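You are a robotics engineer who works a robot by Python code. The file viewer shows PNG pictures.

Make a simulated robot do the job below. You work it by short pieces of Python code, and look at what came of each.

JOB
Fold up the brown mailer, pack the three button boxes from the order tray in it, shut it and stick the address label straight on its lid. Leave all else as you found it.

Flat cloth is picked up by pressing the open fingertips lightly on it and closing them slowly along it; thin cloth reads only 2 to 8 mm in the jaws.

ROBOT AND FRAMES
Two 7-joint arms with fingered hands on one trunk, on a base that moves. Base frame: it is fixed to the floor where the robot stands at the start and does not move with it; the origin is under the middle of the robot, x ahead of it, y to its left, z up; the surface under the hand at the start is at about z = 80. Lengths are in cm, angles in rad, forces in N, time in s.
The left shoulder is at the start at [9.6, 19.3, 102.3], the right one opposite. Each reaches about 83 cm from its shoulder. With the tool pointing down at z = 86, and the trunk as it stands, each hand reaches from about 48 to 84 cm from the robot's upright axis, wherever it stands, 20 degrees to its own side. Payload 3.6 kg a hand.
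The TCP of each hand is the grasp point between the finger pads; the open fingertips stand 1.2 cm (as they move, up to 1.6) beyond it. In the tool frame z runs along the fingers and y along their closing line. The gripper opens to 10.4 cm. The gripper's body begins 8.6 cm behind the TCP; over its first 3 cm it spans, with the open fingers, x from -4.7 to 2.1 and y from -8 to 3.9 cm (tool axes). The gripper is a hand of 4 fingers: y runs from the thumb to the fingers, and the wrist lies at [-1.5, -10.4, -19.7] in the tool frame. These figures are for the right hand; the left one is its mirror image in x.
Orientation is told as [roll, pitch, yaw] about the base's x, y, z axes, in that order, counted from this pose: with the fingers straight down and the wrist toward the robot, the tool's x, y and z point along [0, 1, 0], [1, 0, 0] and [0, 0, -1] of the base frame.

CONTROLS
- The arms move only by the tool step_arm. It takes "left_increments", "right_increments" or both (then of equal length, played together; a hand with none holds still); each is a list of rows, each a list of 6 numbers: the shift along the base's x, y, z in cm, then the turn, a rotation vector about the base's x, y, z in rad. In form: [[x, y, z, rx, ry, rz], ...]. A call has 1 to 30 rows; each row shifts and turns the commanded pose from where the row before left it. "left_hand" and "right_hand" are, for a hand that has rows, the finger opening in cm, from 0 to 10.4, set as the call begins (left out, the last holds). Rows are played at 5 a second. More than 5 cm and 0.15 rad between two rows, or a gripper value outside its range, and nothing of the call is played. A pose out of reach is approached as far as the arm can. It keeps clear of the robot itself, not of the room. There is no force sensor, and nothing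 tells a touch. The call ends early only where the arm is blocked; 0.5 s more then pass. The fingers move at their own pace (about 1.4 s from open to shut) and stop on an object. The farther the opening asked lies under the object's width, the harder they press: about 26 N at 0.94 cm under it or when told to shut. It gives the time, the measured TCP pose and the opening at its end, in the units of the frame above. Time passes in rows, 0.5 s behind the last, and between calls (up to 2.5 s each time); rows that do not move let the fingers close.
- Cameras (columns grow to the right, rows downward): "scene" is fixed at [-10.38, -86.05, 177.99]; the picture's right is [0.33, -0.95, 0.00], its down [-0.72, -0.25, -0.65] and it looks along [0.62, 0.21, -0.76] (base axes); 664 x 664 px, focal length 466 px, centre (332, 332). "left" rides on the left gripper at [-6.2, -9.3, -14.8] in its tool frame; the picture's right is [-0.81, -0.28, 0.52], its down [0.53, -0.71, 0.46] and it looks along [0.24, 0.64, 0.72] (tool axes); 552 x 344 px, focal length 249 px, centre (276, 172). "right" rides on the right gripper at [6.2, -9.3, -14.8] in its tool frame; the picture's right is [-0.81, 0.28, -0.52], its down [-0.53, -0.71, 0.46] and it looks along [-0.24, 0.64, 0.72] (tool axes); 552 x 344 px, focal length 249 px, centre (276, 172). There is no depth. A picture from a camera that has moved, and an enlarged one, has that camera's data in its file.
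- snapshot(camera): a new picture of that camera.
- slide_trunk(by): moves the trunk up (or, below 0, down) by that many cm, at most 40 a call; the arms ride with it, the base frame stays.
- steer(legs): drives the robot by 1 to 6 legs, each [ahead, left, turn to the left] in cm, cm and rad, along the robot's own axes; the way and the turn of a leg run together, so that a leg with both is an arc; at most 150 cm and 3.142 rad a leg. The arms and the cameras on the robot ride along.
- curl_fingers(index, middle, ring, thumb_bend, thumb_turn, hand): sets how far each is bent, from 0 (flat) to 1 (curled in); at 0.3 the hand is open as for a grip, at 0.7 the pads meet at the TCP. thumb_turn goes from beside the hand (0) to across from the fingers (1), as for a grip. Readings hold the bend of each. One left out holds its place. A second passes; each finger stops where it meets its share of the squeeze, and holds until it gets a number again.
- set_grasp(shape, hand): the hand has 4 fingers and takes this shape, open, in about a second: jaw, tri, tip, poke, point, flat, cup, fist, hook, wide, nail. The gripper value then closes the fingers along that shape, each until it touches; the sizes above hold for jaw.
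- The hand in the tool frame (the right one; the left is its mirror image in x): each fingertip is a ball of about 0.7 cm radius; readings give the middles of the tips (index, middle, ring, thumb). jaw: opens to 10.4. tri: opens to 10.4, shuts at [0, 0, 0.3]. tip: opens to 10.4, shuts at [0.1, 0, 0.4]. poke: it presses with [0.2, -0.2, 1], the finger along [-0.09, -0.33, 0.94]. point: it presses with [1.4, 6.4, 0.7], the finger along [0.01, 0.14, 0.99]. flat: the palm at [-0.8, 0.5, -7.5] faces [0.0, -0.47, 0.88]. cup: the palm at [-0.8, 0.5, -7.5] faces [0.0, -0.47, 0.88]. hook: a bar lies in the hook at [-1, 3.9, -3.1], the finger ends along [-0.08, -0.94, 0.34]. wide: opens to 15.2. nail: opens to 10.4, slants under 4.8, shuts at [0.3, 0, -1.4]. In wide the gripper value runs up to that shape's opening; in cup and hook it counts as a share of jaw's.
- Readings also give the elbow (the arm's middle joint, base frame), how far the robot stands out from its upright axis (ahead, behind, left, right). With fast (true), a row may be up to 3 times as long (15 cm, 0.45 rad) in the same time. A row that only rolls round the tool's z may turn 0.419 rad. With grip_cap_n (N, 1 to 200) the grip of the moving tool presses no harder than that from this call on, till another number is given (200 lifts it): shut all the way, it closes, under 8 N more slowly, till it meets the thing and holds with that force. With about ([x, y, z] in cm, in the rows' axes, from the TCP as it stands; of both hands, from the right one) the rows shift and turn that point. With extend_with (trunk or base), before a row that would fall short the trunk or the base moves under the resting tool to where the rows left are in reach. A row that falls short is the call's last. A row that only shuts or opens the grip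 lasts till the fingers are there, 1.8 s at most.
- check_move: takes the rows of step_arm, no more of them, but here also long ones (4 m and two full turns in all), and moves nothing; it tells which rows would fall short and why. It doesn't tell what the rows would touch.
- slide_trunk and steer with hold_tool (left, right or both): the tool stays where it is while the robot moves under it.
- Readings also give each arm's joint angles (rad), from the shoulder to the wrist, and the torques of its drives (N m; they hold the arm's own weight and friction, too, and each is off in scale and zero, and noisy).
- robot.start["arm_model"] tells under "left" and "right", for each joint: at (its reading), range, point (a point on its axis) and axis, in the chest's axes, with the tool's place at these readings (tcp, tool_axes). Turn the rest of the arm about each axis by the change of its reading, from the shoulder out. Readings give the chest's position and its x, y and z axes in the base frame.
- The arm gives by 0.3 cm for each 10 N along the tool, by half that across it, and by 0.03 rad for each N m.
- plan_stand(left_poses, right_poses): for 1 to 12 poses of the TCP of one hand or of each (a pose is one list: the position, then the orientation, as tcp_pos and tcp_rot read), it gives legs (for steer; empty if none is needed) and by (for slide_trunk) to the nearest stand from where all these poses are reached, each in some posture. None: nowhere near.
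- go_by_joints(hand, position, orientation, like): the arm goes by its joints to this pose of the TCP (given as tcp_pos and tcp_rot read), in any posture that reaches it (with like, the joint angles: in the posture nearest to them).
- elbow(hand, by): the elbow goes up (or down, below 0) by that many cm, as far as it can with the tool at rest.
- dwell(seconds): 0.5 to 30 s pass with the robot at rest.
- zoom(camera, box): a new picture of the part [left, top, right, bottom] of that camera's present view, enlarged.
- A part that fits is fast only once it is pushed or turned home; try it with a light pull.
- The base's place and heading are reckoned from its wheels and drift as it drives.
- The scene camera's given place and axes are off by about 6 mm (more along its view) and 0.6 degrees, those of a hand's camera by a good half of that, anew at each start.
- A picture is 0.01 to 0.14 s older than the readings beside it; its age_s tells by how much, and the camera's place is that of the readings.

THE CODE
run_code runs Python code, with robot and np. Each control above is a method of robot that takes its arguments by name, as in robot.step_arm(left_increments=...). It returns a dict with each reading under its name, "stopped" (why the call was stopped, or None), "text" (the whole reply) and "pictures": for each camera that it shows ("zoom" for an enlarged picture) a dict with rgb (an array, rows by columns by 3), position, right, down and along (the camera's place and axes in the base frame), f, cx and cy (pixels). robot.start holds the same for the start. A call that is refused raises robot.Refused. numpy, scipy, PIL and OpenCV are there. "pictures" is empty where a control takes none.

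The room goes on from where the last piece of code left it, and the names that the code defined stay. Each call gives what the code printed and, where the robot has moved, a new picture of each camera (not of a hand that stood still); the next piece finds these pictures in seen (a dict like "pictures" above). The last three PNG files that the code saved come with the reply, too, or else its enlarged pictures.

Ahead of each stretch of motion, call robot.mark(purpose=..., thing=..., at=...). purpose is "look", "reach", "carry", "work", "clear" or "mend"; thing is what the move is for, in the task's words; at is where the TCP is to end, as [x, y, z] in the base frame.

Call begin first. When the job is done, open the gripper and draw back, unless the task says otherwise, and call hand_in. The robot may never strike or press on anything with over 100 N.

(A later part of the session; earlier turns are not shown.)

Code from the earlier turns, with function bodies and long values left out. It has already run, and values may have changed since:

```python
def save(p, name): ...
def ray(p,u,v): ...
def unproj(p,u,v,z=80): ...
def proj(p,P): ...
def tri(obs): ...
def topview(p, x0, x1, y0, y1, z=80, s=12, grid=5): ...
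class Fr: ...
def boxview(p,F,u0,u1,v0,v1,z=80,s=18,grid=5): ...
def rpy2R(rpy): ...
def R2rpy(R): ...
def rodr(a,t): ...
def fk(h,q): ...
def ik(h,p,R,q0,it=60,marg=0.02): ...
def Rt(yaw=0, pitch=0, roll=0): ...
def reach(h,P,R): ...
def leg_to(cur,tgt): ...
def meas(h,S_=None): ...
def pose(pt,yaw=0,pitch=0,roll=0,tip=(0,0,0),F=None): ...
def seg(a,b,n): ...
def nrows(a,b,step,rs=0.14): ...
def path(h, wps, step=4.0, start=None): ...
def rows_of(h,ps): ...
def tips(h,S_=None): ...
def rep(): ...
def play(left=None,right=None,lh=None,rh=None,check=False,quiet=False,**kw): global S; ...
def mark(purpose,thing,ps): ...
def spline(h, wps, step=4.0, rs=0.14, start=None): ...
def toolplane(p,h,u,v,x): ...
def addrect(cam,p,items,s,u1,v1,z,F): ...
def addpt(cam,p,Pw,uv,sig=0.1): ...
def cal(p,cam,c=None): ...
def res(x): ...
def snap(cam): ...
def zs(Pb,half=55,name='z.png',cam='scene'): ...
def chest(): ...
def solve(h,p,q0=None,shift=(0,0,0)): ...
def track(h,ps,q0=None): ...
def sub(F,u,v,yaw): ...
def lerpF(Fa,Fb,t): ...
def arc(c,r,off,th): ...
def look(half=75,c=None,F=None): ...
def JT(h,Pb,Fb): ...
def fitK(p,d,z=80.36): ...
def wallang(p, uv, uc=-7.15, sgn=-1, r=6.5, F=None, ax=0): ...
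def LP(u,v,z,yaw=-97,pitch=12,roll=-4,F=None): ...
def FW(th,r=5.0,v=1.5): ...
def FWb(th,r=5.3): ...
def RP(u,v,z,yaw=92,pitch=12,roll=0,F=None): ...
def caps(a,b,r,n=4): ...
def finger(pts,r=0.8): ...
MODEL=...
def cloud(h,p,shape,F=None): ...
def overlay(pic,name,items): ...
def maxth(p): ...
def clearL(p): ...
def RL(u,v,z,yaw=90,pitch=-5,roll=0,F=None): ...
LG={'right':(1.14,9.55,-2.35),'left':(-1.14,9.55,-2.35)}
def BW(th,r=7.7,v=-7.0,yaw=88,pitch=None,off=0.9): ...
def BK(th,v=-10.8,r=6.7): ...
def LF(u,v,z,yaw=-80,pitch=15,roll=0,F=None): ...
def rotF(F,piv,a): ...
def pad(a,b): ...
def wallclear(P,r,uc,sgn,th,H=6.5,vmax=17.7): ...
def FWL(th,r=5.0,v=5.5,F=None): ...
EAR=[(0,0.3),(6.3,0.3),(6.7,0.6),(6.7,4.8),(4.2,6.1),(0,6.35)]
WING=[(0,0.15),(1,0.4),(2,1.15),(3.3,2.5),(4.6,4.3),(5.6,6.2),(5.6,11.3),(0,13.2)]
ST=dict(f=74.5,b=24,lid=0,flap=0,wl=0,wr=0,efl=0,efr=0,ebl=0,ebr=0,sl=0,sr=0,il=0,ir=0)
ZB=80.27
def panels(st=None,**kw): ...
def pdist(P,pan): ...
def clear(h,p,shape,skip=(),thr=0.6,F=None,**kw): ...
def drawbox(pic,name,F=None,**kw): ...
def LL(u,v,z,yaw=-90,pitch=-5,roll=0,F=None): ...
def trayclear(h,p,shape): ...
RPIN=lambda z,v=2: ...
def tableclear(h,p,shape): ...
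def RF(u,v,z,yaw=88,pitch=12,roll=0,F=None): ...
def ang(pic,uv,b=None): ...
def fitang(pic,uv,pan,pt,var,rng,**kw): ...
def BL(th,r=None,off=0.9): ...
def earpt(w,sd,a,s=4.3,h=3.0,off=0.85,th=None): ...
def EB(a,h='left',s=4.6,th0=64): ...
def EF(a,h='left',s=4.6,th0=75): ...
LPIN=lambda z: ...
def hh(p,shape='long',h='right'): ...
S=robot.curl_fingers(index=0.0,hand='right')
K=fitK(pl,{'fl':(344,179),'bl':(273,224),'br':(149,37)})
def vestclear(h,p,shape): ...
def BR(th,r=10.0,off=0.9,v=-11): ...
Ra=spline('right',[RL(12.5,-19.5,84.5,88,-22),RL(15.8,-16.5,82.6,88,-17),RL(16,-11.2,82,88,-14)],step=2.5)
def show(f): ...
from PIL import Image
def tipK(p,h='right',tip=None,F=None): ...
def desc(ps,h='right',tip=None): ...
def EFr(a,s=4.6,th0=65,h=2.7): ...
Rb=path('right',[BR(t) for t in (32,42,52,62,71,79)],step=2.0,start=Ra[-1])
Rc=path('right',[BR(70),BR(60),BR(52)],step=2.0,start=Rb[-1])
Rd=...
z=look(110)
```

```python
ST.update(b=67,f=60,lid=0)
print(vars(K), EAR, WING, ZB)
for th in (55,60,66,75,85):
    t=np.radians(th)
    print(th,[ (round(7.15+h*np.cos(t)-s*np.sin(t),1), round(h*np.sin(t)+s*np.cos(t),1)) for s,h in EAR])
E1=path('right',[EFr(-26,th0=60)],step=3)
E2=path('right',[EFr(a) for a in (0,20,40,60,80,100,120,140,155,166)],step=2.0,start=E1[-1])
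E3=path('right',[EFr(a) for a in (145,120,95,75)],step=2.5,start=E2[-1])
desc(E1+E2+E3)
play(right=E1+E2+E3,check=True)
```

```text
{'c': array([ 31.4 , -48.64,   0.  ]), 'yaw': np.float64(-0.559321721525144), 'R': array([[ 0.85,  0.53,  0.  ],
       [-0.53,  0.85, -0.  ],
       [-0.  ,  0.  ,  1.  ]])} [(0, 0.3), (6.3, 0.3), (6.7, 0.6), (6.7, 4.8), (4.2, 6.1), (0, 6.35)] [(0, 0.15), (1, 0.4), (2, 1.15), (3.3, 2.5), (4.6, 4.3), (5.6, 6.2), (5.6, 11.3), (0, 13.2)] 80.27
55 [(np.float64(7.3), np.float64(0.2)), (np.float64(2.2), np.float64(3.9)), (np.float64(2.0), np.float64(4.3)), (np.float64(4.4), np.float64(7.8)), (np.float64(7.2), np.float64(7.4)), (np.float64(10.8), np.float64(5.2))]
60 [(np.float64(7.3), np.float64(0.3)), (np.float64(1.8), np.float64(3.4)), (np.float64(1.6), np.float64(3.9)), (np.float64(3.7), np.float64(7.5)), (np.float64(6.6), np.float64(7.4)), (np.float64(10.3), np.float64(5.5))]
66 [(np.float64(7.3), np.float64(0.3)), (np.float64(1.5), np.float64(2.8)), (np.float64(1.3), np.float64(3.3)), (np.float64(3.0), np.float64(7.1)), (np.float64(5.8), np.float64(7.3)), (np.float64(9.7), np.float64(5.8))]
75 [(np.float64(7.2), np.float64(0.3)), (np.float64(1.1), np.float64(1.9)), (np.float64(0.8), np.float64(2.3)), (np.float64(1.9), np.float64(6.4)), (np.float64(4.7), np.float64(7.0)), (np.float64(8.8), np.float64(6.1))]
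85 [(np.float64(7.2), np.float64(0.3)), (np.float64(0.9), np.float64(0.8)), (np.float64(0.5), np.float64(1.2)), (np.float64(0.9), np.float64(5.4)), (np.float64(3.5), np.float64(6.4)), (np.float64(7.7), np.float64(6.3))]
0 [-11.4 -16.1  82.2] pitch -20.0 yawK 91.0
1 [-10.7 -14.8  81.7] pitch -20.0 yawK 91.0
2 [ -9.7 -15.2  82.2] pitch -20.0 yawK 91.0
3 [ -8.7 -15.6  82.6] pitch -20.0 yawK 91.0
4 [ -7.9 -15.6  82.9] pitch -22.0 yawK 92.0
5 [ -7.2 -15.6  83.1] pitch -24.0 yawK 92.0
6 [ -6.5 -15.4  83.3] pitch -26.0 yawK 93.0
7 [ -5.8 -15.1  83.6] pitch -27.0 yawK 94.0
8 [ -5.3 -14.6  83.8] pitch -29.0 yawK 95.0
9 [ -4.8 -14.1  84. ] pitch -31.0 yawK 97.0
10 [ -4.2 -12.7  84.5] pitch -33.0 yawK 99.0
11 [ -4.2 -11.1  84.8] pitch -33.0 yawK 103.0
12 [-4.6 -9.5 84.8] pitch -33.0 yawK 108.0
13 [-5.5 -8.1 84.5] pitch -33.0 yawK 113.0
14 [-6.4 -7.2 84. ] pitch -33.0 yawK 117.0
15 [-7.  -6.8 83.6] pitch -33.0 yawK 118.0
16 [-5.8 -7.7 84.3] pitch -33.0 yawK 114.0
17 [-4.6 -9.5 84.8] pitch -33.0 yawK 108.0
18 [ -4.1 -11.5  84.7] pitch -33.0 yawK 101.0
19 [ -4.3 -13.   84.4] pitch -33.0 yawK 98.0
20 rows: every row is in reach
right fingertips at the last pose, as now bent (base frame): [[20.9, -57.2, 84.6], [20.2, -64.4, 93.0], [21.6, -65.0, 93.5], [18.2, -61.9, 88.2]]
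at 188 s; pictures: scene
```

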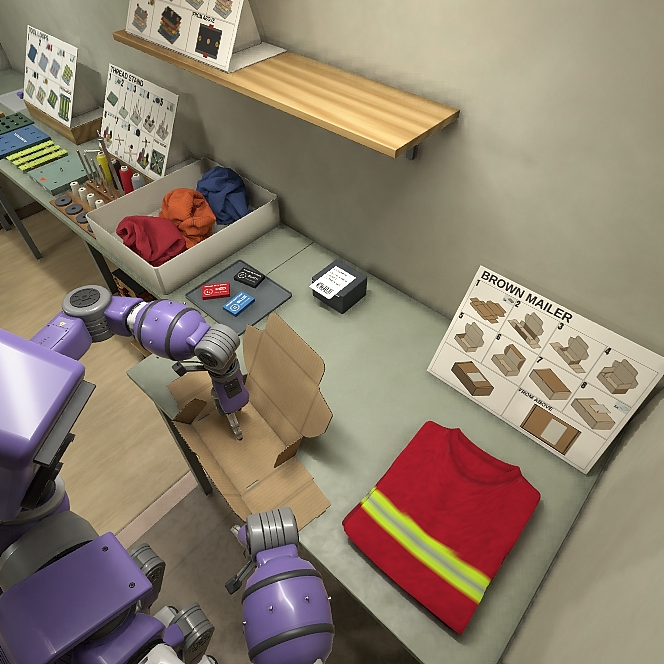

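```python
mark('work','brown mailer front right ear',E2); play(right=E1+E2,quiet=True)
z0=look(110); Image.open('z1.png').save('z0.png')
play(right=E3)
z=look(110)
```

```text
t 193.2 stopped None
left fingers open 5.32 tcp [-8.27 10.43 84.71] err [-0.02 -0.61  0.67] rerr [-3.51  0.58  0.05] elb [-19.29  32.57 106.65]
   idx [-11.15   1.24  80.72] thb [-10.77   6.73  84.81] tool [-1.22, 9.96, -2.82] [-1.81, 3.13, -2.62] q [ 2.06  0.54 -1.54  1.78  1.48 -1.6  -0.5 ]
right fingers open 4.99 tcp [-16.29 -20.62  87.65] err [-0.09  0.11  0.03] rerr [ 0.34 -0.05  0.17] elb [-28.51 -43.69 105.69]
   idx [-17.49 -11.15  84.57] thb [-18.05 -16.5   88.06] tool [1.23, 9.63, -2.51] [1.77, 3.24, -2.57] q [ 1.93  0.98 -1.28  2.18  1.56 -1.66 -0.39]
at 193 s; pictures: scene, right, z0.png, z1.png
```

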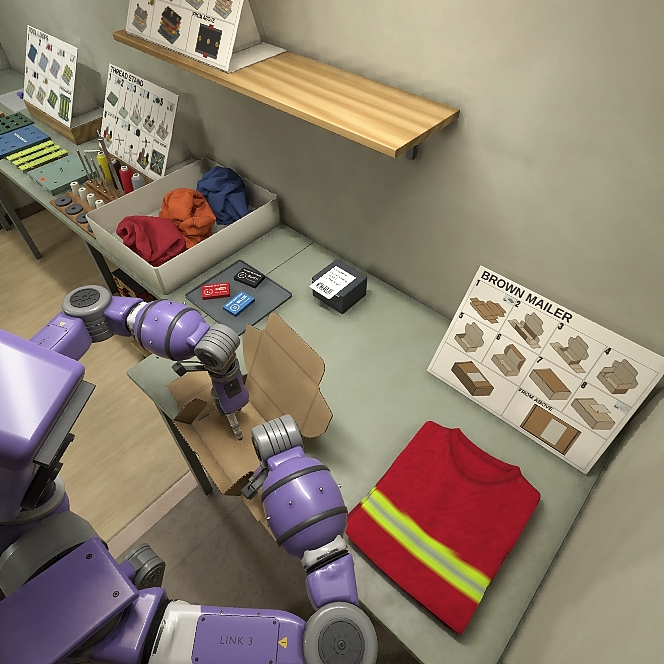

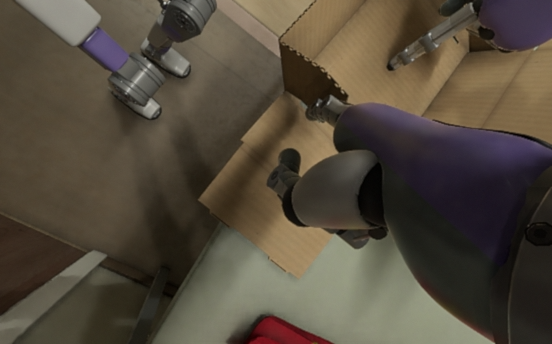

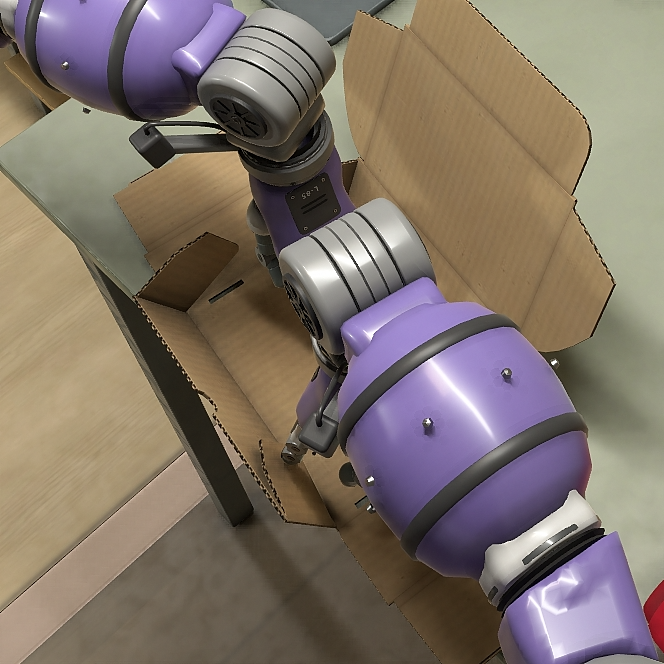

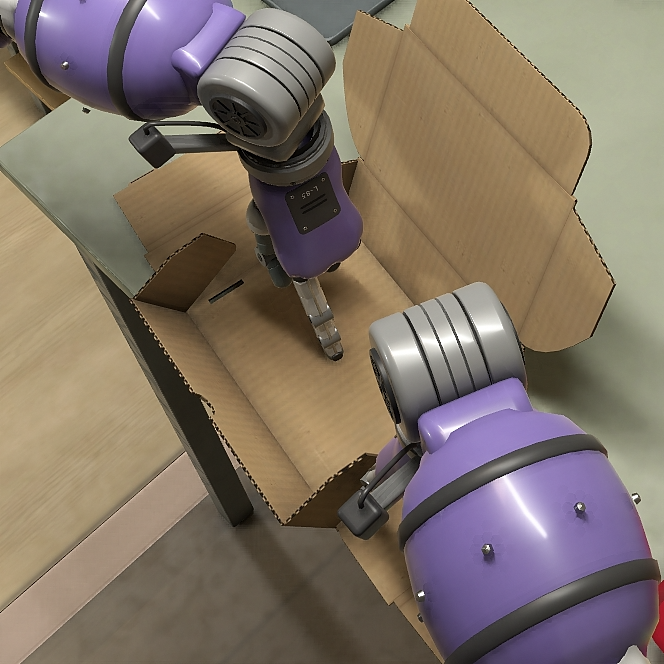

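```python
ST.update(efr=84,f=61)
def chain(phi,roll,rho,off=0.8,sd=-1):
    d=lambda a:np.array([np.cos(np.radians(a)),np.sin(np.radians(a))])
    n=lambda a:np.array([np.sin(np.radians(a)),-np.cos(np.radians(a))])
    al=min(roll*0.55,90)
    if rho>=0: P=np.array([11.3,ZB])+6.55*d(phi)+0.65*d(phi+al)+rho*d(phi+roll)+off*n(phi+roll)
    else: P=np.array([11.3,ZB])+(-rho)*d(phi)+off*n(phi)
    return sd*P[0],P[1]
def SR(phi,roll,rho,u,yaw,pitch):
    v,z=chain(phi,roll,rho); return RL(u,v,z,yaw,pitch)
S1a=spline('right',[RL(-5,-18,85,92,-25),RL(-8.5,-24.5,83.2,76,-5),RL(-9.6,-26.2,80,62,14),RL(-8,-25,78.8,58,20),RL(-5.4,-22.4,78.8,58,20)],step=3.5)
seq=[(0,0,3.9,-5.4,58,20),(12,0,3.8,-5.4,58,20),(25,1,3.6,-5.2,60,20),(40,4,3.2,-4.7,66,18),(55,10,2.7,-4,73,14),(70,15,2.2,-3.2,80,10),(84,20,1.8,-2.5,86,6),(95,26,1.8,-2,90,3),(95,40,2.4,-2,90,0),(92,56,3.0,-2,90,0)]
S1b=path('right',[SR(*s) for s in seq],step=2.0,start=S1a[-1])
desc(S1a);desc(S1b)
for i,p in enumerate(S1a): print('a',i,clear('right',p,'long',thr=1.0),tableclear('right',p,'long'),vestclear('right',p,'long'))
for s in seq:
    p=SR(*s); print(s,clear('right',p,'long',thr=1.0,sr=s[0],ir=s[1]),tableclear('right',p,'long'))
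play(right=S1a+S1b,check=True)
print(np.round(track('right',S1a+S1b),2) if False else '')
```

```text
0 [ -4.5 -16.2  84.9] pitch -28.0 yawK 95.0
1 [ -5.3 -18.6  85.1] pitch -23.0 yawK 91.0
2 [ -6.5 -20.9  84.8] pitch -17.0 yawK 85.0
3 [ -7.8 -23.   84. ] pitch -11.0 yawK 81.0
4 [ -8.5 -24.5  83.2] pitch -5.0 yawK 76.0
5 [ -9.  -25.3  82.3] pitch 1.0 yawK 71.0
6 [ -9.5 -25.9  81.2] pitch 8.0 yawK 67.0
7 [ -9.6 -26.2  80. ] pitch 14.0 yawK 62.0
8 [ -7.9 -24.8  78.8] pitch 20.0 yawK 58.0
9 [ -5.4 -22.4  78.8] pitch 20.0 yawK 58.0
0 [ -5.4 -22.4  79.5] pitch 20.0 yawK 58.0
1 [ -5.4 -22.3  80.6] pitch 20.0 yawK 58.0
2 [ -5.4 -22.2  81.8] pitch 20.0 yawK 58.0
3 [ -5.3 -21.8  83. ] pitch 20.0 yawK 59.0
4 [ -5.2 -21.4  84.2] pitch 20.0 yawK 60.0
5 [ -4.9 -20.5  85.4] pitch 19.0 yawK 63.0
6 [ -4.7 -19.7  86.6] pitch 18.0 yawK 66.0
7 [ -4.3 -18.4  87.4] pitch 16.0 yawK 70.0
8 [ -4.  -17.2  88.3] pitch 14.0 yawK 73.0
9 [ -3.6 -15.9  88.7] pitch 12.0 yawK 77.0
10 [ -3.2 -14.7  89.2] pitch 10.0 yawK 80.0
11 [ -2.8 -13.4  89.3] pitch 8.0 yawK 83.0
12 [ -2.5 -12.3  89.4] pitch 6.0 yawK 86.0
13 [ -2.2 -11.3  89.4] pitch 4.0 yawK 88.0
14 [ -2.  -10.3  89.4] pitch 3.0 yawK 90.0
15 [-2.  -9.3 89.6] pitch -0.0 yawK 90.0
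16 [-2.  -8.6 89.6] pitch 0.0 yawK 90.0
a 0 {} 4.0 8.8
a 1 {} 4.2 7.5
a 2 {} 4.4 7.5
a 3 {} 4.7 8.8
a 4 {} 4.2 10.3
a 5 {} 4.3 11.5
a 6 {} 5.1 12.7
a 7 {} 5.2 13.4
a 8 {'ir': (0.9, 52)} 3.3 11.9
a 9 {'ir': (0.0, 48)} 0.5 9.1
(0, 0, 3.9, -5.4, 58, 20) {'ir': (-0.6, 48)} 0.5
(12, 0, 3.8, -5.4, 58, 20) {'ir': (-0.3, 52)} 1.4
(25, 1, 3.6, -5.2, 60, 20) {'ir': (-0.3, 52)} 1.6
(40, 4, 3.2, -4.7, 66, 18) {'ir': (-0.3, 52)} 3.6
(55, 10, 2.7, -4, 73, 14) {'ir': (-0.3, 52)} 5.6
(70, 15, 2.2, -3.2, 80, 10) {'ir': (-0.2, 52)} 6.5
(84, 20, 1.8, -2.5, 86, 6) {'ir': (-0.2, 52)} 7.1
(95, 26, 1.8, -2, 90, 3) {'ir': (-0.2, 52)} 7.6
(95, 40, 2.4, -2, 90, 0) {'ir': (-0.1, 52)} 8.3
(92, 56, 3.0, -2, 90, 0) {'ir': (-0.1, 52)} 8.3
27 rows: every row is in reach
right fingertips at the last pose, as now bent (base frame): [[25.2, -54.8, 89.9], [21.6, -64.7, 93.2], [22.7, -65.7, 93.7], [21.3, -59.9, 90.0]]
at 193 s; pictures: scene
```

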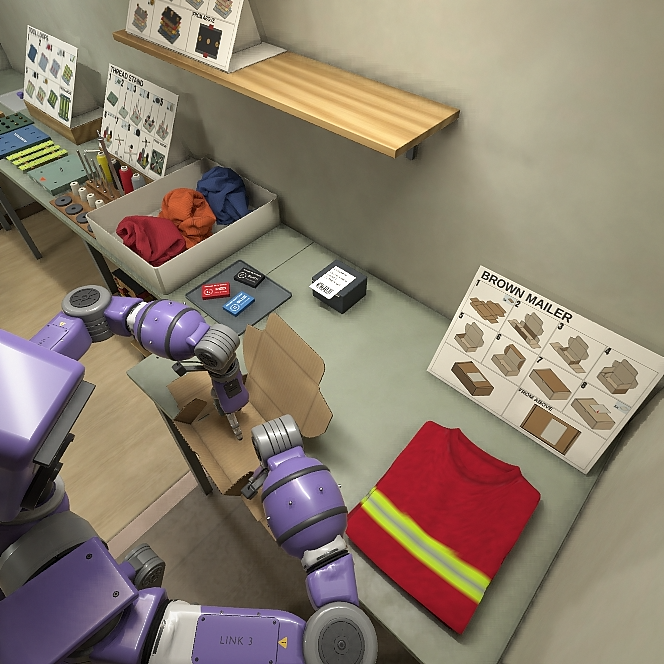

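```python
S1a=spline('right',[RL(-5,-18,85,92,-25),RL(-8.5,-24.5,83.2,76,-5),RL(-9.6,-26.2,80,62,14),RL(-8,-25,78.4,58,20),RL(-5.6,-22.4,78.4,58,20)],step=3.8)
mark('reach','brown mailer right side wall',S1a); play(right=S1a)
z=look(110)
drawbox(z,'o.png')
```

```text
t 195.7 stopped None
left fingers open 5.32 tcp [-8.27 10.43 84.71] err [-0.01 -0.61  0.67] rerr [-3.45  0.57  0.23] elb [-19.49  32.12 106.93]
   idx [-11.11   1.24  80.72] thb [-10.75   6.73  84.81] tool [-1.22, 9.96, -2.82] [-1.81, 3.13, -2.62] q [ 2.07  0.55 -1.54  1.79  1.49 -1.6  -0.5 ]
right fingers open 4.99 tcp [-24.38 -27.43  73.01] err [ 0.06 -0.01  0.08] rerr [-0.17  0.07 -0.02] elb [-54.8  -50.42 106.17]
   idx [-19.97 -20.4   78.64] thb [-24.31 -24.62  76.52] tool [1.23, 9.63, -2.51] [1.77, 3.24, -2.57] q [ 2.22  1.85 -2.46  2.19  2.65 -0.28 -1.84]
at 196 s; pictures: scene, right, z1.png, o.png
```

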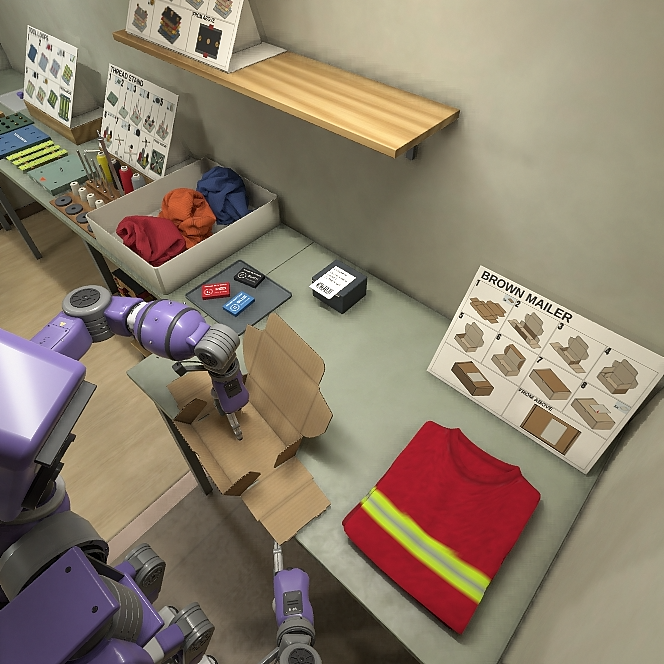

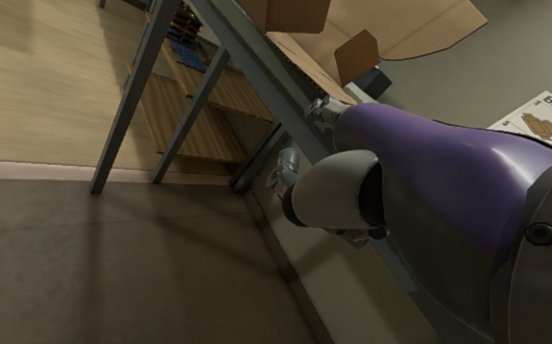

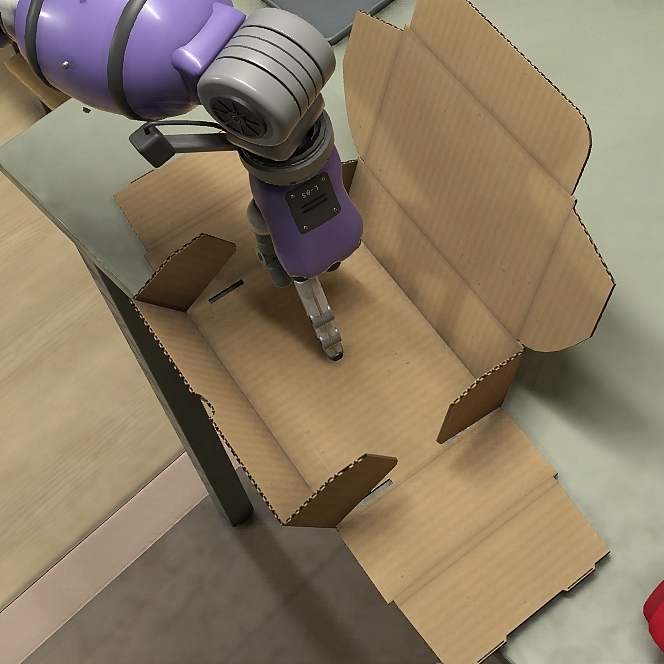

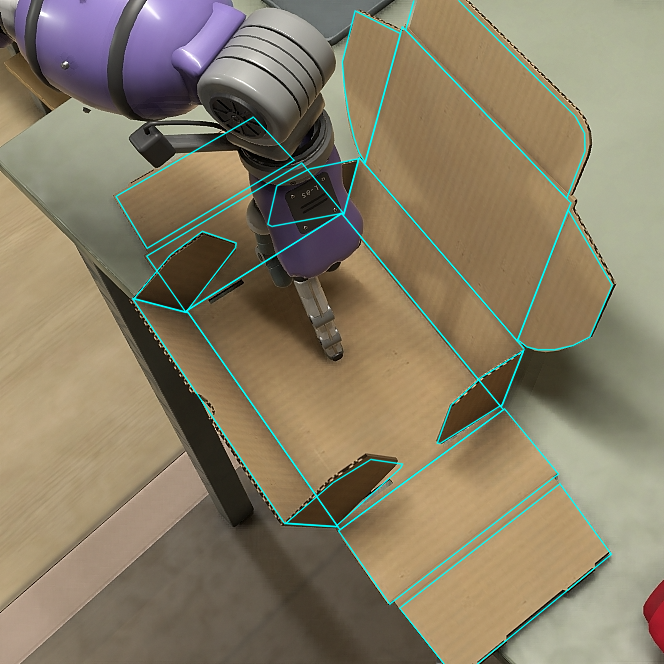

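```python
seq=[(0,0,3.9,-5.5,58,20),(12,0,3.8,-5.4,58,20),(25,1,3.6,-5.2,60,20),(40,4,3.2,-4.7,66,18),(55,10,2.7,-4,73,14),(70,15,2.2,-3.2,80,10),(84,20,1.8,-2.5,86,6),(93,26,1.8,-2,90,3)]
S1b=path('right',[SR(*s) for s in seq],step=2.0)
mark('work','brown mailer right side wall',S1b); play(right=S1b)
z=look(110)
```

```text
t 199.2 stopped None
left fingers open 5.25 tcp [-8.29 10.38 84.73] err [-0.04 -0.66  0.69] rerr [-3.46  0.53  0.13] elb [-19.49  32.12 106.93]
   idx [-11.09   1.4   80.71] thb [-10.78   6.68  84.83] tool [-1.2, 9.8, -2.66] [-1.81, 3.13, -2.62] q [ 2.07  0.54 -1.54  1.79  1.49 -1.6  -0.5 ]
right fingers open 4.38 tcp [-14.95 -18.84  86.59] err [-0.02 -0.01  0.04] rerr [-0.01 -0.34  0.18] elb [-37.04 -49.4  106.87]
   idx [-13.97 -10.14  88.72] thb [-16.26 -15.51  89.32] tool [0.3, 8.85, -1.67] [1.77, 3.24, -2.57] q [ 1.91  1.31 -1.41  2.12  1.94 -0.99 -0.77]
at 199 s; pictures: scene, right, z1.png
```

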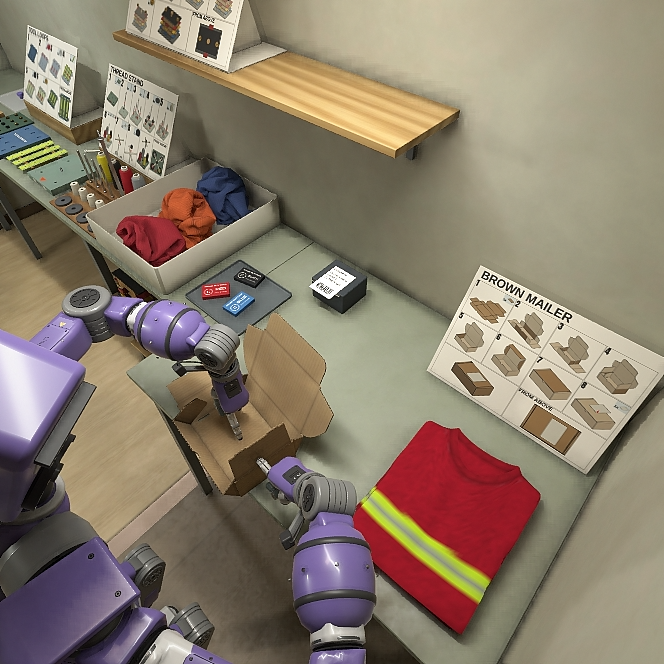

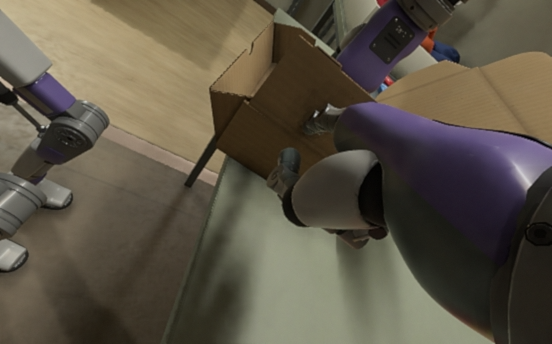

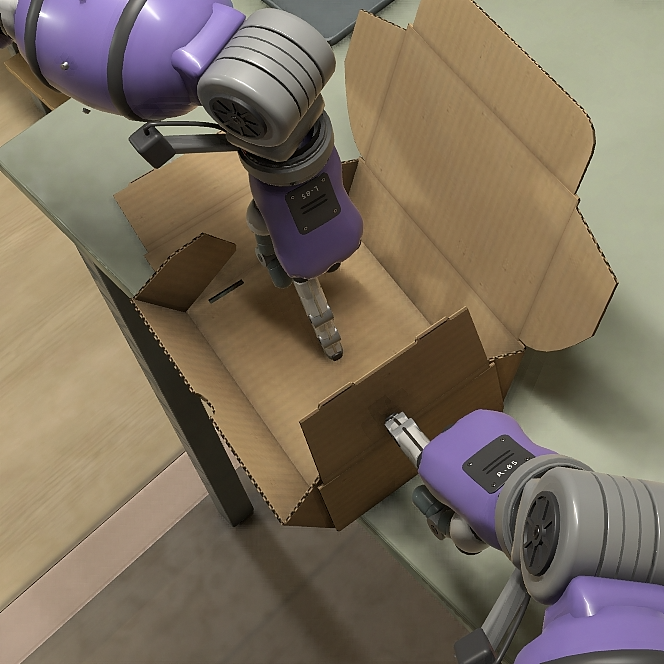

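```python
z=look(55,(0,-9,86))
p=snap('right'); Image.fromarray(p['rgb']).resize((1104,688),Image.LANCZOS).save('r.png')
r=robot.zoom(camera='right',box=[190,10,390,210]); zr=r['pictures']['zoom']; Image.fromarray(zr['rgb']).save('r2.png')
print(S['right_fingertips'],S['right_bend'],S['right_joint torques'])
```

```text
[[0.3, 8.85, -1.67], [-1.0, -0.73, -5.86], [-2.5, -1.0, -6.26], [1.77, 3.24, -2.57]] [0.09, 1.0, 1.0, 1.0, 0.87] [10.45, 1.46, 5.45, 0.73, 0.35, 0.75, 0.18]
at 200 s; pictures: z1.png, r.png, r2.png
```

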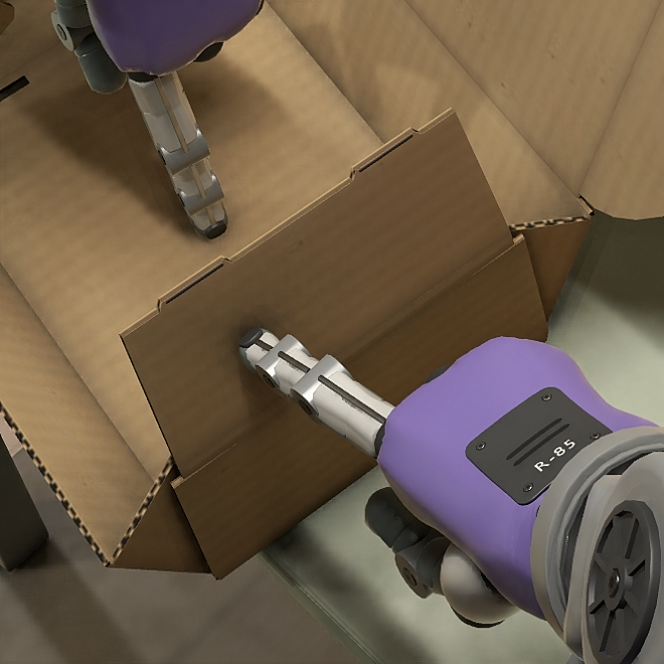

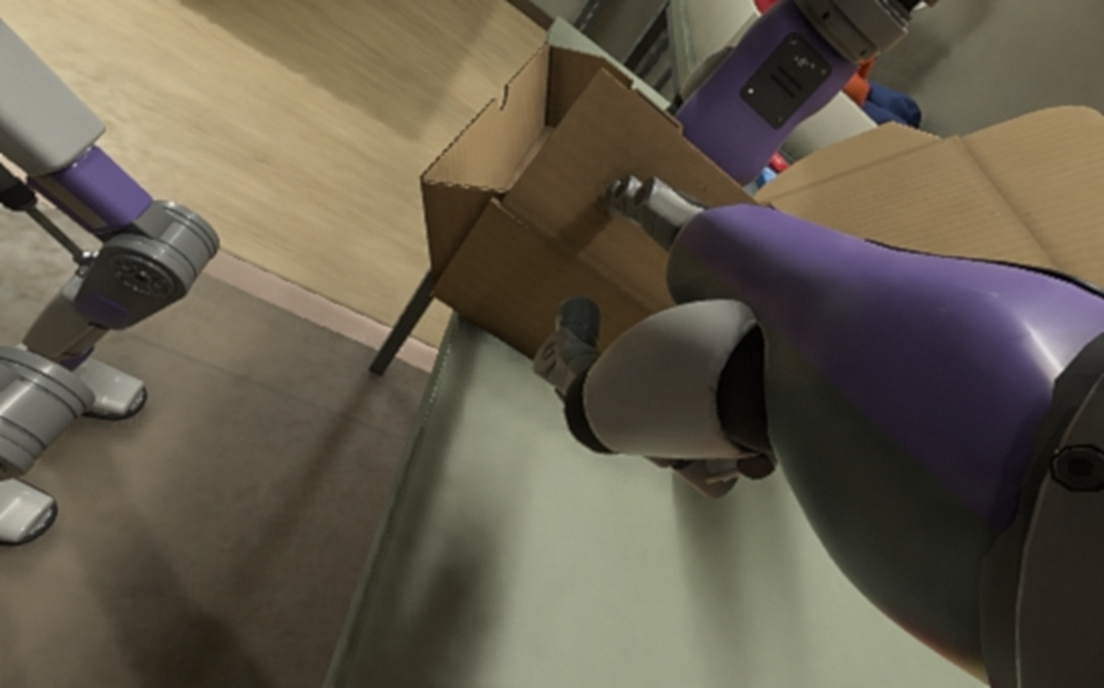

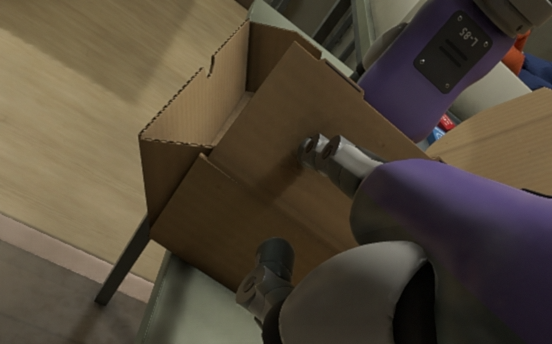

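```python
import dis,io
def Kw(P): return K.w(P)
def pix(pic,PK,F=None):
    F=F or K
    return np.array(proj(pic,F.w(PK)))
def toK_at_u(pic,uv,u,F=None):
    F=F or K
    d=np.array(pic['along'])+np.array(pic['right'])*(uv[0]-pic['cx'])/pic['f']+np.array(pic['down'])*(uv[1]-pic['cy'])/pic['f']
    o=F.l(np.array(pic['position'])); dl=F.R.T@d
    t=(u-o[0])/dl[0]; return o+t*dl
def rayK(pic,uv,ax,val,F=None):
    F=F or K
    d=np.array(pic['along'])+np.array(pic['right'])*(uv[0]-pic['cx'])/pic['f']+np.array(pic['down'])*(uv[1]-pic['cy'])/pic['f']
    o=F.l(np.array(pic['position'])); dl=F.R.T@d
    t=(val-o[ax])/dl[ax]; return np.round(o+t*dl,2)
print(z.keys())
print('outer top front',rayK(z,(172,486),0,-7.27),'back',rayK(z,(522,236),0,7.27))
print('inner tip front',rayK(z,(121,336),0,-6.55),'back',rayK(z,(454,109),0,6.55))
print('outer foot',rayK(z,(217,579),2,80.2),rayK(z,(548,340),2,80.2))
print(fitang(z,(172,486),'sr',(-7.27,6.55),'sr',(70,110)))
from scipy.optimize import least_squares
def fitside(pic,pts,sd=-1,x0=(90,25)):
    def f(x):
        r=[]
        for (u,rho),uv in pts:
            v,zz=chain(x[0],x[1],rho,off=0.0,sd=sd); r+=list(pix(pic,(u,v,zz))-np.array(uv))
        return r
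    s=least_squares(f,x0); return np.round(s.x,1),np.round(np.abs(s.fun).max(),1)
print(fitside(z,[((-7.27,-6.55),(172,486)),((7.27,-6.55),(522,236)),((-6.55,6.3),(121,336)),((6.55,6.3),(454,109))]))
```

```text
dict_keys(['position', 'right', 'down', 'along', 'f', 'cx', 'cy', 'age_s', 'rgb'])
outer top front [ -7.27 -10.01  85.8 ] back [  7.27 -10.3   86.46]
inner tip front [-6.55 -7.84 92.7 ] back [ 6.55 -8.16 93.31]
outer foot [ -7.3  -11.31  80.2 ] [  7.09 -11.43  80.2 ]
(97.5, 2.9)
(array([97.4, 12.3]), np.float64(2.2))
at 200 s; pictures: none, as the robot has not moved
```

```python
ST.update(sr=97,ir=12,b=66)
for k in MODEL:
    m=MODEL[k]
    print(k,type(m), np.array(m).shape if not isinstance(m,tuple) else [np.array(x).shape for x in m])
m=np.array(MODEL['long']); print(np.round(m,1).tolist())
m=np.array(MODEL['point']); print(np.round(m[-16:],1).tolist())
print(robot.start.keys())
print(robot.start['text'][:1500])
```

```text
point <class 'numpy.ndarray'> (53, 4)
long <class 'numpy.ndarray'> (53, 4)
flat <class 'numpy.ndarray'> (41, 4)
[[0.6, -3.2, -11.0, 1.7], [0.6, -1.7, -9.7, 1.7], [0.6, -0.2, -8.3, 1.7], [0.6, 1.3, -7.0, 1.7], [-1.2, -3.2, -11.0, 1.7], [-1.2, -1.7, -9.7, 1.7], [-1.2, -0.2, -8.3, 1.7], [-1.2, 1.3, -7.0, 1.7], [-3.0, -3.2, -11.0, 1.7], [-3.0, -1.7, -9.7, 1.7], [-3.0, -0.2, -8.3, 1.7], [-3.0, 1.3, -7.0, 1.7], [-1.5, -5.5, -13.2, 3.6], [-1.5, -7.1, -15.3, 3.6], [-1.5, -10.4, -19.7, 5.3], [7.0, -10.3, -16.0, 2.3], [-1.1, 2.8, -6.3, 0.8], [-1.1, 3.0, -4.2, 0.8], [-1.1, 3.2, -2.1, 0.8], [-1.1, 3.2, -2.1, 0.8], [-1.0, 1.8, -2.6, 0.8], [-1.0, 0.5, -3.0, 0.8], [-1.0, 0.5, -3.0, 0.8], [-1.0, -0.1, -4.2, 0.8], [-0.9, -0.7, -5.5, 0.8], [-3.3, 2.3, -6.4, 0.8], [-3.2, 2.6, -4.4, 0.8], [-3.1, 2.8, -2.4, 0.8], [-3.1, 2.8, -2.4, 0.8], [-3.0, 1.5, -2.9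, 0.8], [-2.8, 0.2, -3.4, 0.8], [-2.8, 0.2, -3.4, 0.8], [-2.6, -0.4, -4.7, 0.8], [-2.5, -1.0, -6.0, 0.8], [0.8, -3.3, -9.0, 1.5], [1.0, -3.1, -7.5, 1.5], [1.2, -2.8, -6.1, 1.5], [1.4, -2.6, -4.6, 1.5], [1.4, -2.6, -4.6, 0.8], [1.6, -1.0, -3.3, 0.8], [1.8, 0.6, -2.0, 0.8], [1.8, 0.6, -2.0, 0.8], [1.8, 1.8, -2.4, 0.8], [1.8, 3.0, -2.7, 0.8], [1.1, 2.5, -6.3, 0.8], [1.1, 4.3, -5.4, 0.8], [1.1, 6.1, -4.4, 0.8], [1.1, 6.1, -4.4, 0.8], [1.1, 7.2, -3.8, 0.8], [1.1, 8.3, -3.2, 0.8], [1.1, 8.3, -3.2, 0.8], [1.1, 9.0, -2.9, 0.8], [1.1, 9.7, -2.5, 0.8]]
[[1.4, -2.6, -4.6, 1.5], [1.4, -2.6, -4.6, 0.8], [1.6, -1.0, -3.3, 0.8], [1.8, 0.6, -2.0, 0.8], [1.8, 0.6, -2.0, 0.8], [1.8, 1.8, -2.4, 0.8], [1.8, 3.0, -2.7, 0.8], [1.1, 2.5, -6.3, 0.8], [1.2, 3.9, -5.1, 0.8], [1.2, 5.3, -3.9, 0.8], [1.2, 5.3, -3.9, 0.8], [1.3, 5.7, -2.7, 0.8], [1.4, 6.1, -1.6, 0.8], [1.4, 6.1, -1.6, 0.8], [1.4, 6.2, -0.8, 0.8], [1.4, 6.3, 0.0, 0.8]]
dict_keys(['stopped', 'text', 'time_s', 'left_tcp_pos', 'left_tcp_rot', 'left_opening', 'left_shape', 'left_bend', 'left_fingertips', 'left_joint angles', 'left_joint torques', 'left_elbow', 'right_tcp_pos', 'right_tcp_rot', 'right_opening', 'right_shape', 'right_bend', 'right_fingertips', 'right_joint angles', 'right_joint torques', 'right_elbow', 'trunk travel left (down, up)', 'robot x, y, heading', 'stands out', 'chest position', 'chest axes', 'pictures', 'arm_model'])
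time_s: 0.0
left_tcp_pos: [41.7, -4.06, 102.3]
left_tcp_rot: [-0.001, 0.0, -0.002]
left_opening: 10.35
left_shape: jaw
left_bend: [0.3, 0.3, 0.3, 0.3, 0.97]
left_fingertips: [[-0.62, 5.77, 0.34], [1.09, 5.94, 0.39], [2.74, 5.98, -0.05], [-0.01, -5.8, 0.24]]
left_joint angles: [2.52, 0.232, -1.152, 2.032, 1.405, -2.011, 1.693]
left_joint torques: [16.72, 1.86, 6.02, -2.75, -0.45, -0.07, -0.06]
left_elbow: [38.81, 23.85, 112.79]
right_tcp_pos: [28.74, -39.08, 105.33]
right_tcp_rot: [0.0, 0.0, 0.0]
right_opening: 10.35
right_shape: jaw
right_bend: [0.3, 0.3, 0.3, 0.3, 0.97]
right_fingertips: [[0.55, 5.84, 0.29], [-1.1, 5.97, 0.37], [-2.79, 5.89, -0.03], [0.06, -5.86, 0.25]]
right_joint angles: [-0.044, 1.379, 1.854, 2.204, 1.857, -2.011, 0.499]
right_joint torques: [2.44, 8.51, 1.87, -1.92, -0.37, 0.7, 0.14]
right_elbow: [7.08, -50.45, 100.2]
trunk travel left (down, up): [-25.0, 28.6]
robot x, y, heading: [-0.05, 0.34, -0.0]
stands out: [49.4, 29.2, 30.6, 56.9]
chest position: [7.96, 0.11, 103.46]
chest axes: [[0.8012, 0.0, -0.5984], [0.0, 1.0, 0.0], [0.5984, 0.0, 0.8012]]
at 200 s; pictures: none, as the robot has not moved
```

```python
m=np.array(MODEL['flat']); print(np.round(m[16:],2).tolist())
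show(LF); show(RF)
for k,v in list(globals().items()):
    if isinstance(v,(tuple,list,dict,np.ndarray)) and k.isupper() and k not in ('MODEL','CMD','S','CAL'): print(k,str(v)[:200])
print(robot.start['arm_model']['left'])
```

```text
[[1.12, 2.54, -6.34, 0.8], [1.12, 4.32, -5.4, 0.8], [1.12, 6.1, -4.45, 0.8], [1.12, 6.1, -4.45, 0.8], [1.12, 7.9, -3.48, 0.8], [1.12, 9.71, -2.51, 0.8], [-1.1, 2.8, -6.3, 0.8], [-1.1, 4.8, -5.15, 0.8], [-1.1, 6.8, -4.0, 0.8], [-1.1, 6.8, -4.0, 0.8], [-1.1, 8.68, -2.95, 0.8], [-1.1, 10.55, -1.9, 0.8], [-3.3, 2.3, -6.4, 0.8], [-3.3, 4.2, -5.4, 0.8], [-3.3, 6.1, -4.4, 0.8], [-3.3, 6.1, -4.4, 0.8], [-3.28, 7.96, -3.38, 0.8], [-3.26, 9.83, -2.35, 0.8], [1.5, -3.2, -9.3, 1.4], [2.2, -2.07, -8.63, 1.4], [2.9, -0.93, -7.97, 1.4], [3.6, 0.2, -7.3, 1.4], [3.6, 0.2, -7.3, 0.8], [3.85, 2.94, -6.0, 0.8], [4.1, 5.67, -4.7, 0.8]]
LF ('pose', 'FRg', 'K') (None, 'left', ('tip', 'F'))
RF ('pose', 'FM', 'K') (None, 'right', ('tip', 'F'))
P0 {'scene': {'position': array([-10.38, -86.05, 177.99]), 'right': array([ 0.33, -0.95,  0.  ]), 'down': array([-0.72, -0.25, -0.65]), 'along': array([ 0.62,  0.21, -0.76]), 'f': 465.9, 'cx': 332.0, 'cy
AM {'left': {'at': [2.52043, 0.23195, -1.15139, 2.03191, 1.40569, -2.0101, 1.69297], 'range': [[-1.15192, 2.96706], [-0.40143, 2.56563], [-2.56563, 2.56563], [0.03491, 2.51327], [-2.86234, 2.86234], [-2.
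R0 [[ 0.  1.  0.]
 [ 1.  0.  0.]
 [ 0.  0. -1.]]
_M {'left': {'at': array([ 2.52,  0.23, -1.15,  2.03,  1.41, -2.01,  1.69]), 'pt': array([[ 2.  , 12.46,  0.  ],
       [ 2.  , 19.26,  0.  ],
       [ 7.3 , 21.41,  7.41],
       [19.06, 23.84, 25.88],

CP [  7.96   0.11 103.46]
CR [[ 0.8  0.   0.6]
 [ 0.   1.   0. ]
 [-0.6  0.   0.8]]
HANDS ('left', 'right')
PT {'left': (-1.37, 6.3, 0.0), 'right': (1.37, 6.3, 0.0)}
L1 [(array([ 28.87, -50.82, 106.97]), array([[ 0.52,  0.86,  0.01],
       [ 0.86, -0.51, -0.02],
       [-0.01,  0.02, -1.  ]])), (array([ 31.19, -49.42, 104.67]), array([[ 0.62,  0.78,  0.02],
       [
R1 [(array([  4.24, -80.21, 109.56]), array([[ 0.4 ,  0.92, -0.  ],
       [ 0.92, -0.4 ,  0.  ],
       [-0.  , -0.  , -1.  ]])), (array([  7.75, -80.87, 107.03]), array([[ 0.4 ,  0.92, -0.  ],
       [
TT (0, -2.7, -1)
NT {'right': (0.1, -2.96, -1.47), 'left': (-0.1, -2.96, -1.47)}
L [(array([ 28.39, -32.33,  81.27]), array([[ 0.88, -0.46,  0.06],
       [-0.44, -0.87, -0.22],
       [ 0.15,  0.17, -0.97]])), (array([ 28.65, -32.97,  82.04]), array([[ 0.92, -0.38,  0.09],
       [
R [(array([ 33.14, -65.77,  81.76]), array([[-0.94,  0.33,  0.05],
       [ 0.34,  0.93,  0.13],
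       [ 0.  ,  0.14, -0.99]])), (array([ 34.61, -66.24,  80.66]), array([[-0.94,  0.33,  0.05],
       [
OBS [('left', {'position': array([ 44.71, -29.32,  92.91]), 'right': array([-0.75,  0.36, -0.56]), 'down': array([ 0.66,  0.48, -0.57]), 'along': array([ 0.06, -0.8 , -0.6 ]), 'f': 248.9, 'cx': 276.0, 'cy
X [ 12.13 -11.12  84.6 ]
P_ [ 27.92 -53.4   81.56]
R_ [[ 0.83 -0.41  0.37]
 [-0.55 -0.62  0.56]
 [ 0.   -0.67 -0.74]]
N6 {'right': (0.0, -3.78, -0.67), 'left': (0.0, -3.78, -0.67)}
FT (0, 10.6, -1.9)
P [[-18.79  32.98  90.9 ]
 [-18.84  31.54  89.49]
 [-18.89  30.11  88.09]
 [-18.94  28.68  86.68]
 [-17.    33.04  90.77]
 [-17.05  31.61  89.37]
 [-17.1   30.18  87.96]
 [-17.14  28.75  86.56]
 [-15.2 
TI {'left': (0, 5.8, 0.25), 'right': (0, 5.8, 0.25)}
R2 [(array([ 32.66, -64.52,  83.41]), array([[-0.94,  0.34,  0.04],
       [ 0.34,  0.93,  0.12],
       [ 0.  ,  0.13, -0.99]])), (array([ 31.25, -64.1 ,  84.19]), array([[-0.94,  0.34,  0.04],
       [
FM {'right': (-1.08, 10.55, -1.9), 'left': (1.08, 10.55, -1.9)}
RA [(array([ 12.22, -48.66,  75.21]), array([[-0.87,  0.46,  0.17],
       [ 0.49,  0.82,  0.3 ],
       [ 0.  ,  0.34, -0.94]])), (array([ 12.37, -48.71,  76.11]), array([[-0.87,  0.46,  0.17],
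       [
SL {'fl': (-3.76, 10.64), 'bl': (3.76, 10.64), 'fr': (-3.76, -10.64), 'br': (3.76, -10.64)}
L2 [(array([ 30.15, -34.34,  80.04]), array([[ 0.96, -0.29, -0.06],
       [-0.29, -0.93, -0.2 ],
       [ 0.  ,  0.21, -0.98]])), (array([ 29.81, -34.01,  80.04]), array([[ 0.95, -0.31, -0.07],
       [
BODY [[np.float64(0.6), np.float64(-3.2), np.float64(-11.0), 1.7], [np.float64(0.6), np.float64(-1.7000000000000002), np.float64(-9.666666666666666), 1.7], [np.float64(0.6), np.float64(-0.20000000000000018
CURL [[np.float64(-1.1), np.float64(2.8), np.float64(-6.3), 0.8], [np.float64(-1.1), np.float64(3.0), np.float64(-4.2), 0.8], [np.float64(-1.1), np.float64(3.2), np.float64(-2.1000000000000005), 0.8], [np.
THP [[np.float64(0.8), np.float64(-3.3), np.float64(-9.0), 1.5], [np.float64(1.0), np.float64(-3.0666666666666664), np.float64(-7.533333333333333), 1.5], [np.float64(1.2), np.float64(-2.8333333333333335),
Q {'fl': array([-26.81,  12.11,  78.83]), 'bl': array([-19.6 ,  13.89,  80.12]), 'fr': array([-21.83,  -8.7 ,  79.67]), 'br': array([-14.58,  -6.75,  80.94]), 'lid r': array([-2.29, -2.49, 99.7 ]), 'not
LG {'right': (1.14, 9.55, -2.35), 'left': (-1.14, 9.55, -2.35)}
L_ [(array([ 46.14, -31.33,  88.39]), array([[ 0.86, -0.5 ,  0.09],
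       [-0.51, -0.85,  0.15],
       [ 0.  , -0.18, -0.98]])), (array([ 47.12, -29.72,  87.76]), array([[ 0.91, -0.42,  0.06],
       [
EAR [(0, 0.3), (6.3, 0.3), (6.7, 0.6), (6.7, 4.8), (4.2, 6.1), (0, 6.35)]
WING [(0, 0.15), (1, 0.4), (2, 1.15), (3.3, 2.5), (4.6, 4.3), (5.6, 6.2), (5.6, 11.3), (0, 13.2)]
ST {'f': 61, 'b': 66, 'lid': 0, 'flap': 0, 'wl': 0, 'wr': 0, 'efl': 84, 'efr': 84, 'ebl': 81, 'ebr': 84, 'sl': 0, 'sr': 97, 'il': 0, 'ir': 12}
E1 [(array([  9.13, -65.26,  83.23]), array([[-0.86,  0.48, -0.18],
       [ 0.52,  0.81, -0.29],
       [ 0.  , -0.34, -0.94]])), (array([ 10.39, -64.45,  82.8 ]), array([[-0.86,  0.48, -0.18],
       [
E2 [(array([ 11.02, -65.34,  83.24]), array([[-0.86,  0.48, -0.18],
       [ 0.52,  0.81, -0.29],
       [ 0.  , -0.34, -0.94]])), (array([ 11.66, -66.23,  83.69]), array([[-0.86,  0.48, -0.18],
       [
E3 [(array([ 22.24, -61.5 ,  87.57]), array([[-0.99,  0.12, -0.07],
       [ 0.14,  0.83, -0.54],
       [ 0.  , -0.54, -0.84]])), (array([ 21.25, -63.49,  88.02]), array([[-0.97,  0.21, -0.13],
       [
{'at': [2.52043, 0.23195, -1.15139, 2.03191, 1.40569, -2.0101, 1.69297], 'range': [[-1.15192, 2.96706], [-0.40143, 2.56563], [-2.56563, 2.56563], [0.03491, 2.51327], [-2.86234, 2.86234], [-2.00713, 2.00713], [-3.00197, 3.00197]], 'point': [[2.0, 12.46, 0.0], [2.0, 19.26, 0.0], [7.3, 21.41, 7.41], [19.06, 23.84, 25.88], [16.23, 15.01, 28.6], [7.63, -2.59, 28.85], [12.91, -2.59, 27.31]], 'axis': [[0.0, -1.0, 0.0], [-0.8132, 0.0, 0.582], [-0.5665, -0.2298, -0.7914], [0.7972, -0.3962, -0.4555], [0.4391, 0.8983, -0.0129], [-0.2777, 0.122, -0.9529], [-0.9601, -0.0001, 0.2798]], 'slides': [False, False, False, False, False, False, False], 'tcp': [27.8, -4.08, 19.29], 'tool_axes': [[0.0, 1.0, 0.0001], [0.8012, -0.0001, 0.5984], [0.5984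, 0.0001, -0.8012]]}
at 200 s; pictures: none, as the robot has not moved
```

```python
seq=[(97,16,2.6,-1.6,90,10),(97,26,3.4,-1.3,90,12),(97,38,3.8,-1.2,90,8),(96,50,4.0,-1.2,90,3),(95,60,4.0,-1.2,90,0)]
S1c=path('right',[SR(*s) for s in seq],step=1.6)
desc(S1c)
for s in seq:
    p=SR(*s); print(s,clear('right',p,'long',thr=1.5,sr=s[0],ir=s[1]))
mark('work','brown mailer right inner wall',S1c); play(right=S1c)
z=look(70,(0,-6,86))
r=robot.zoom(camera='right',box=[170,0,400,200]); zr=r['pictures']['zoom']; Image.fromarray(zr['rgb']).resize((1000,int(1000*zr['rgb'].shape[0]/zr['rgb'].shape[1]))).save('r2.png')
```

```text
0 [ -1.6 -10.   90.1] pitch 10.0 yawK 90.0
1 [-1.3 -9.1 90.7] pitch 12.0 yawK 90.0
2 [-1.2 -8.1 90.6] pitch 8.0 yawK 90.0
3 [-1.2 -7.4 90.2] pitch 3.0 yawK 90.0
4 [-1.2 -7.  89.7] pitch -0.0 yawK 90.0
(97, 16, 2.6, -1.6, 90, 10) {'ir': (-0.2, 52)}
(97, 26, 3.4, -1.3, 90, 12) {'ir': (-0.1, 52)}
(97, 38, 3.8, -1.2, 90, 8) {'ir': (-0.1, 52)}
(96, 50, 4.0, -1.2, 90, 3) {'ir': (-0.1, 52)}
(95, 60, 4.0, -1.2, 90, 0) {'ir': (-0.1, 52)}
t 201.4 stopped None
left fingers open 5.33 tcp [-8.19 10.43 84.78] err [ 0.06 -0.61  0.74] rerr [-3.41  0.47  0.09] elb [-19.54  32.65 106.61]
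   idx [-11.04   1.27  80.81] thb [-10.69   6.73  84.87] tool [-1.21, 9.92, -2.83] [-1.81, 3.13, -2.62] q [ 2.07  0.55 -1.54  1.79  1.49 -1.6  -0.5 ]
right fingers open 5.25 tcp [-13.66 -15.5   87.62] err [-0.03  0.07  0.25] rerr [ 0.5  -0.13  0.26] elb [-33.29 -47.49 106.97]
   idx [-13.23  -5.7   90.41] thb [-14.95 -12.06  90.22] tool [1.0, 9.79, -2.7] [1.77, 3.24, -2.57] q [ 1.99  1.18 -1.45  2.11  1.86 -1.02 -0.6 ]
at 201 s; pictures: scene, right, z1.png, r2.png
```

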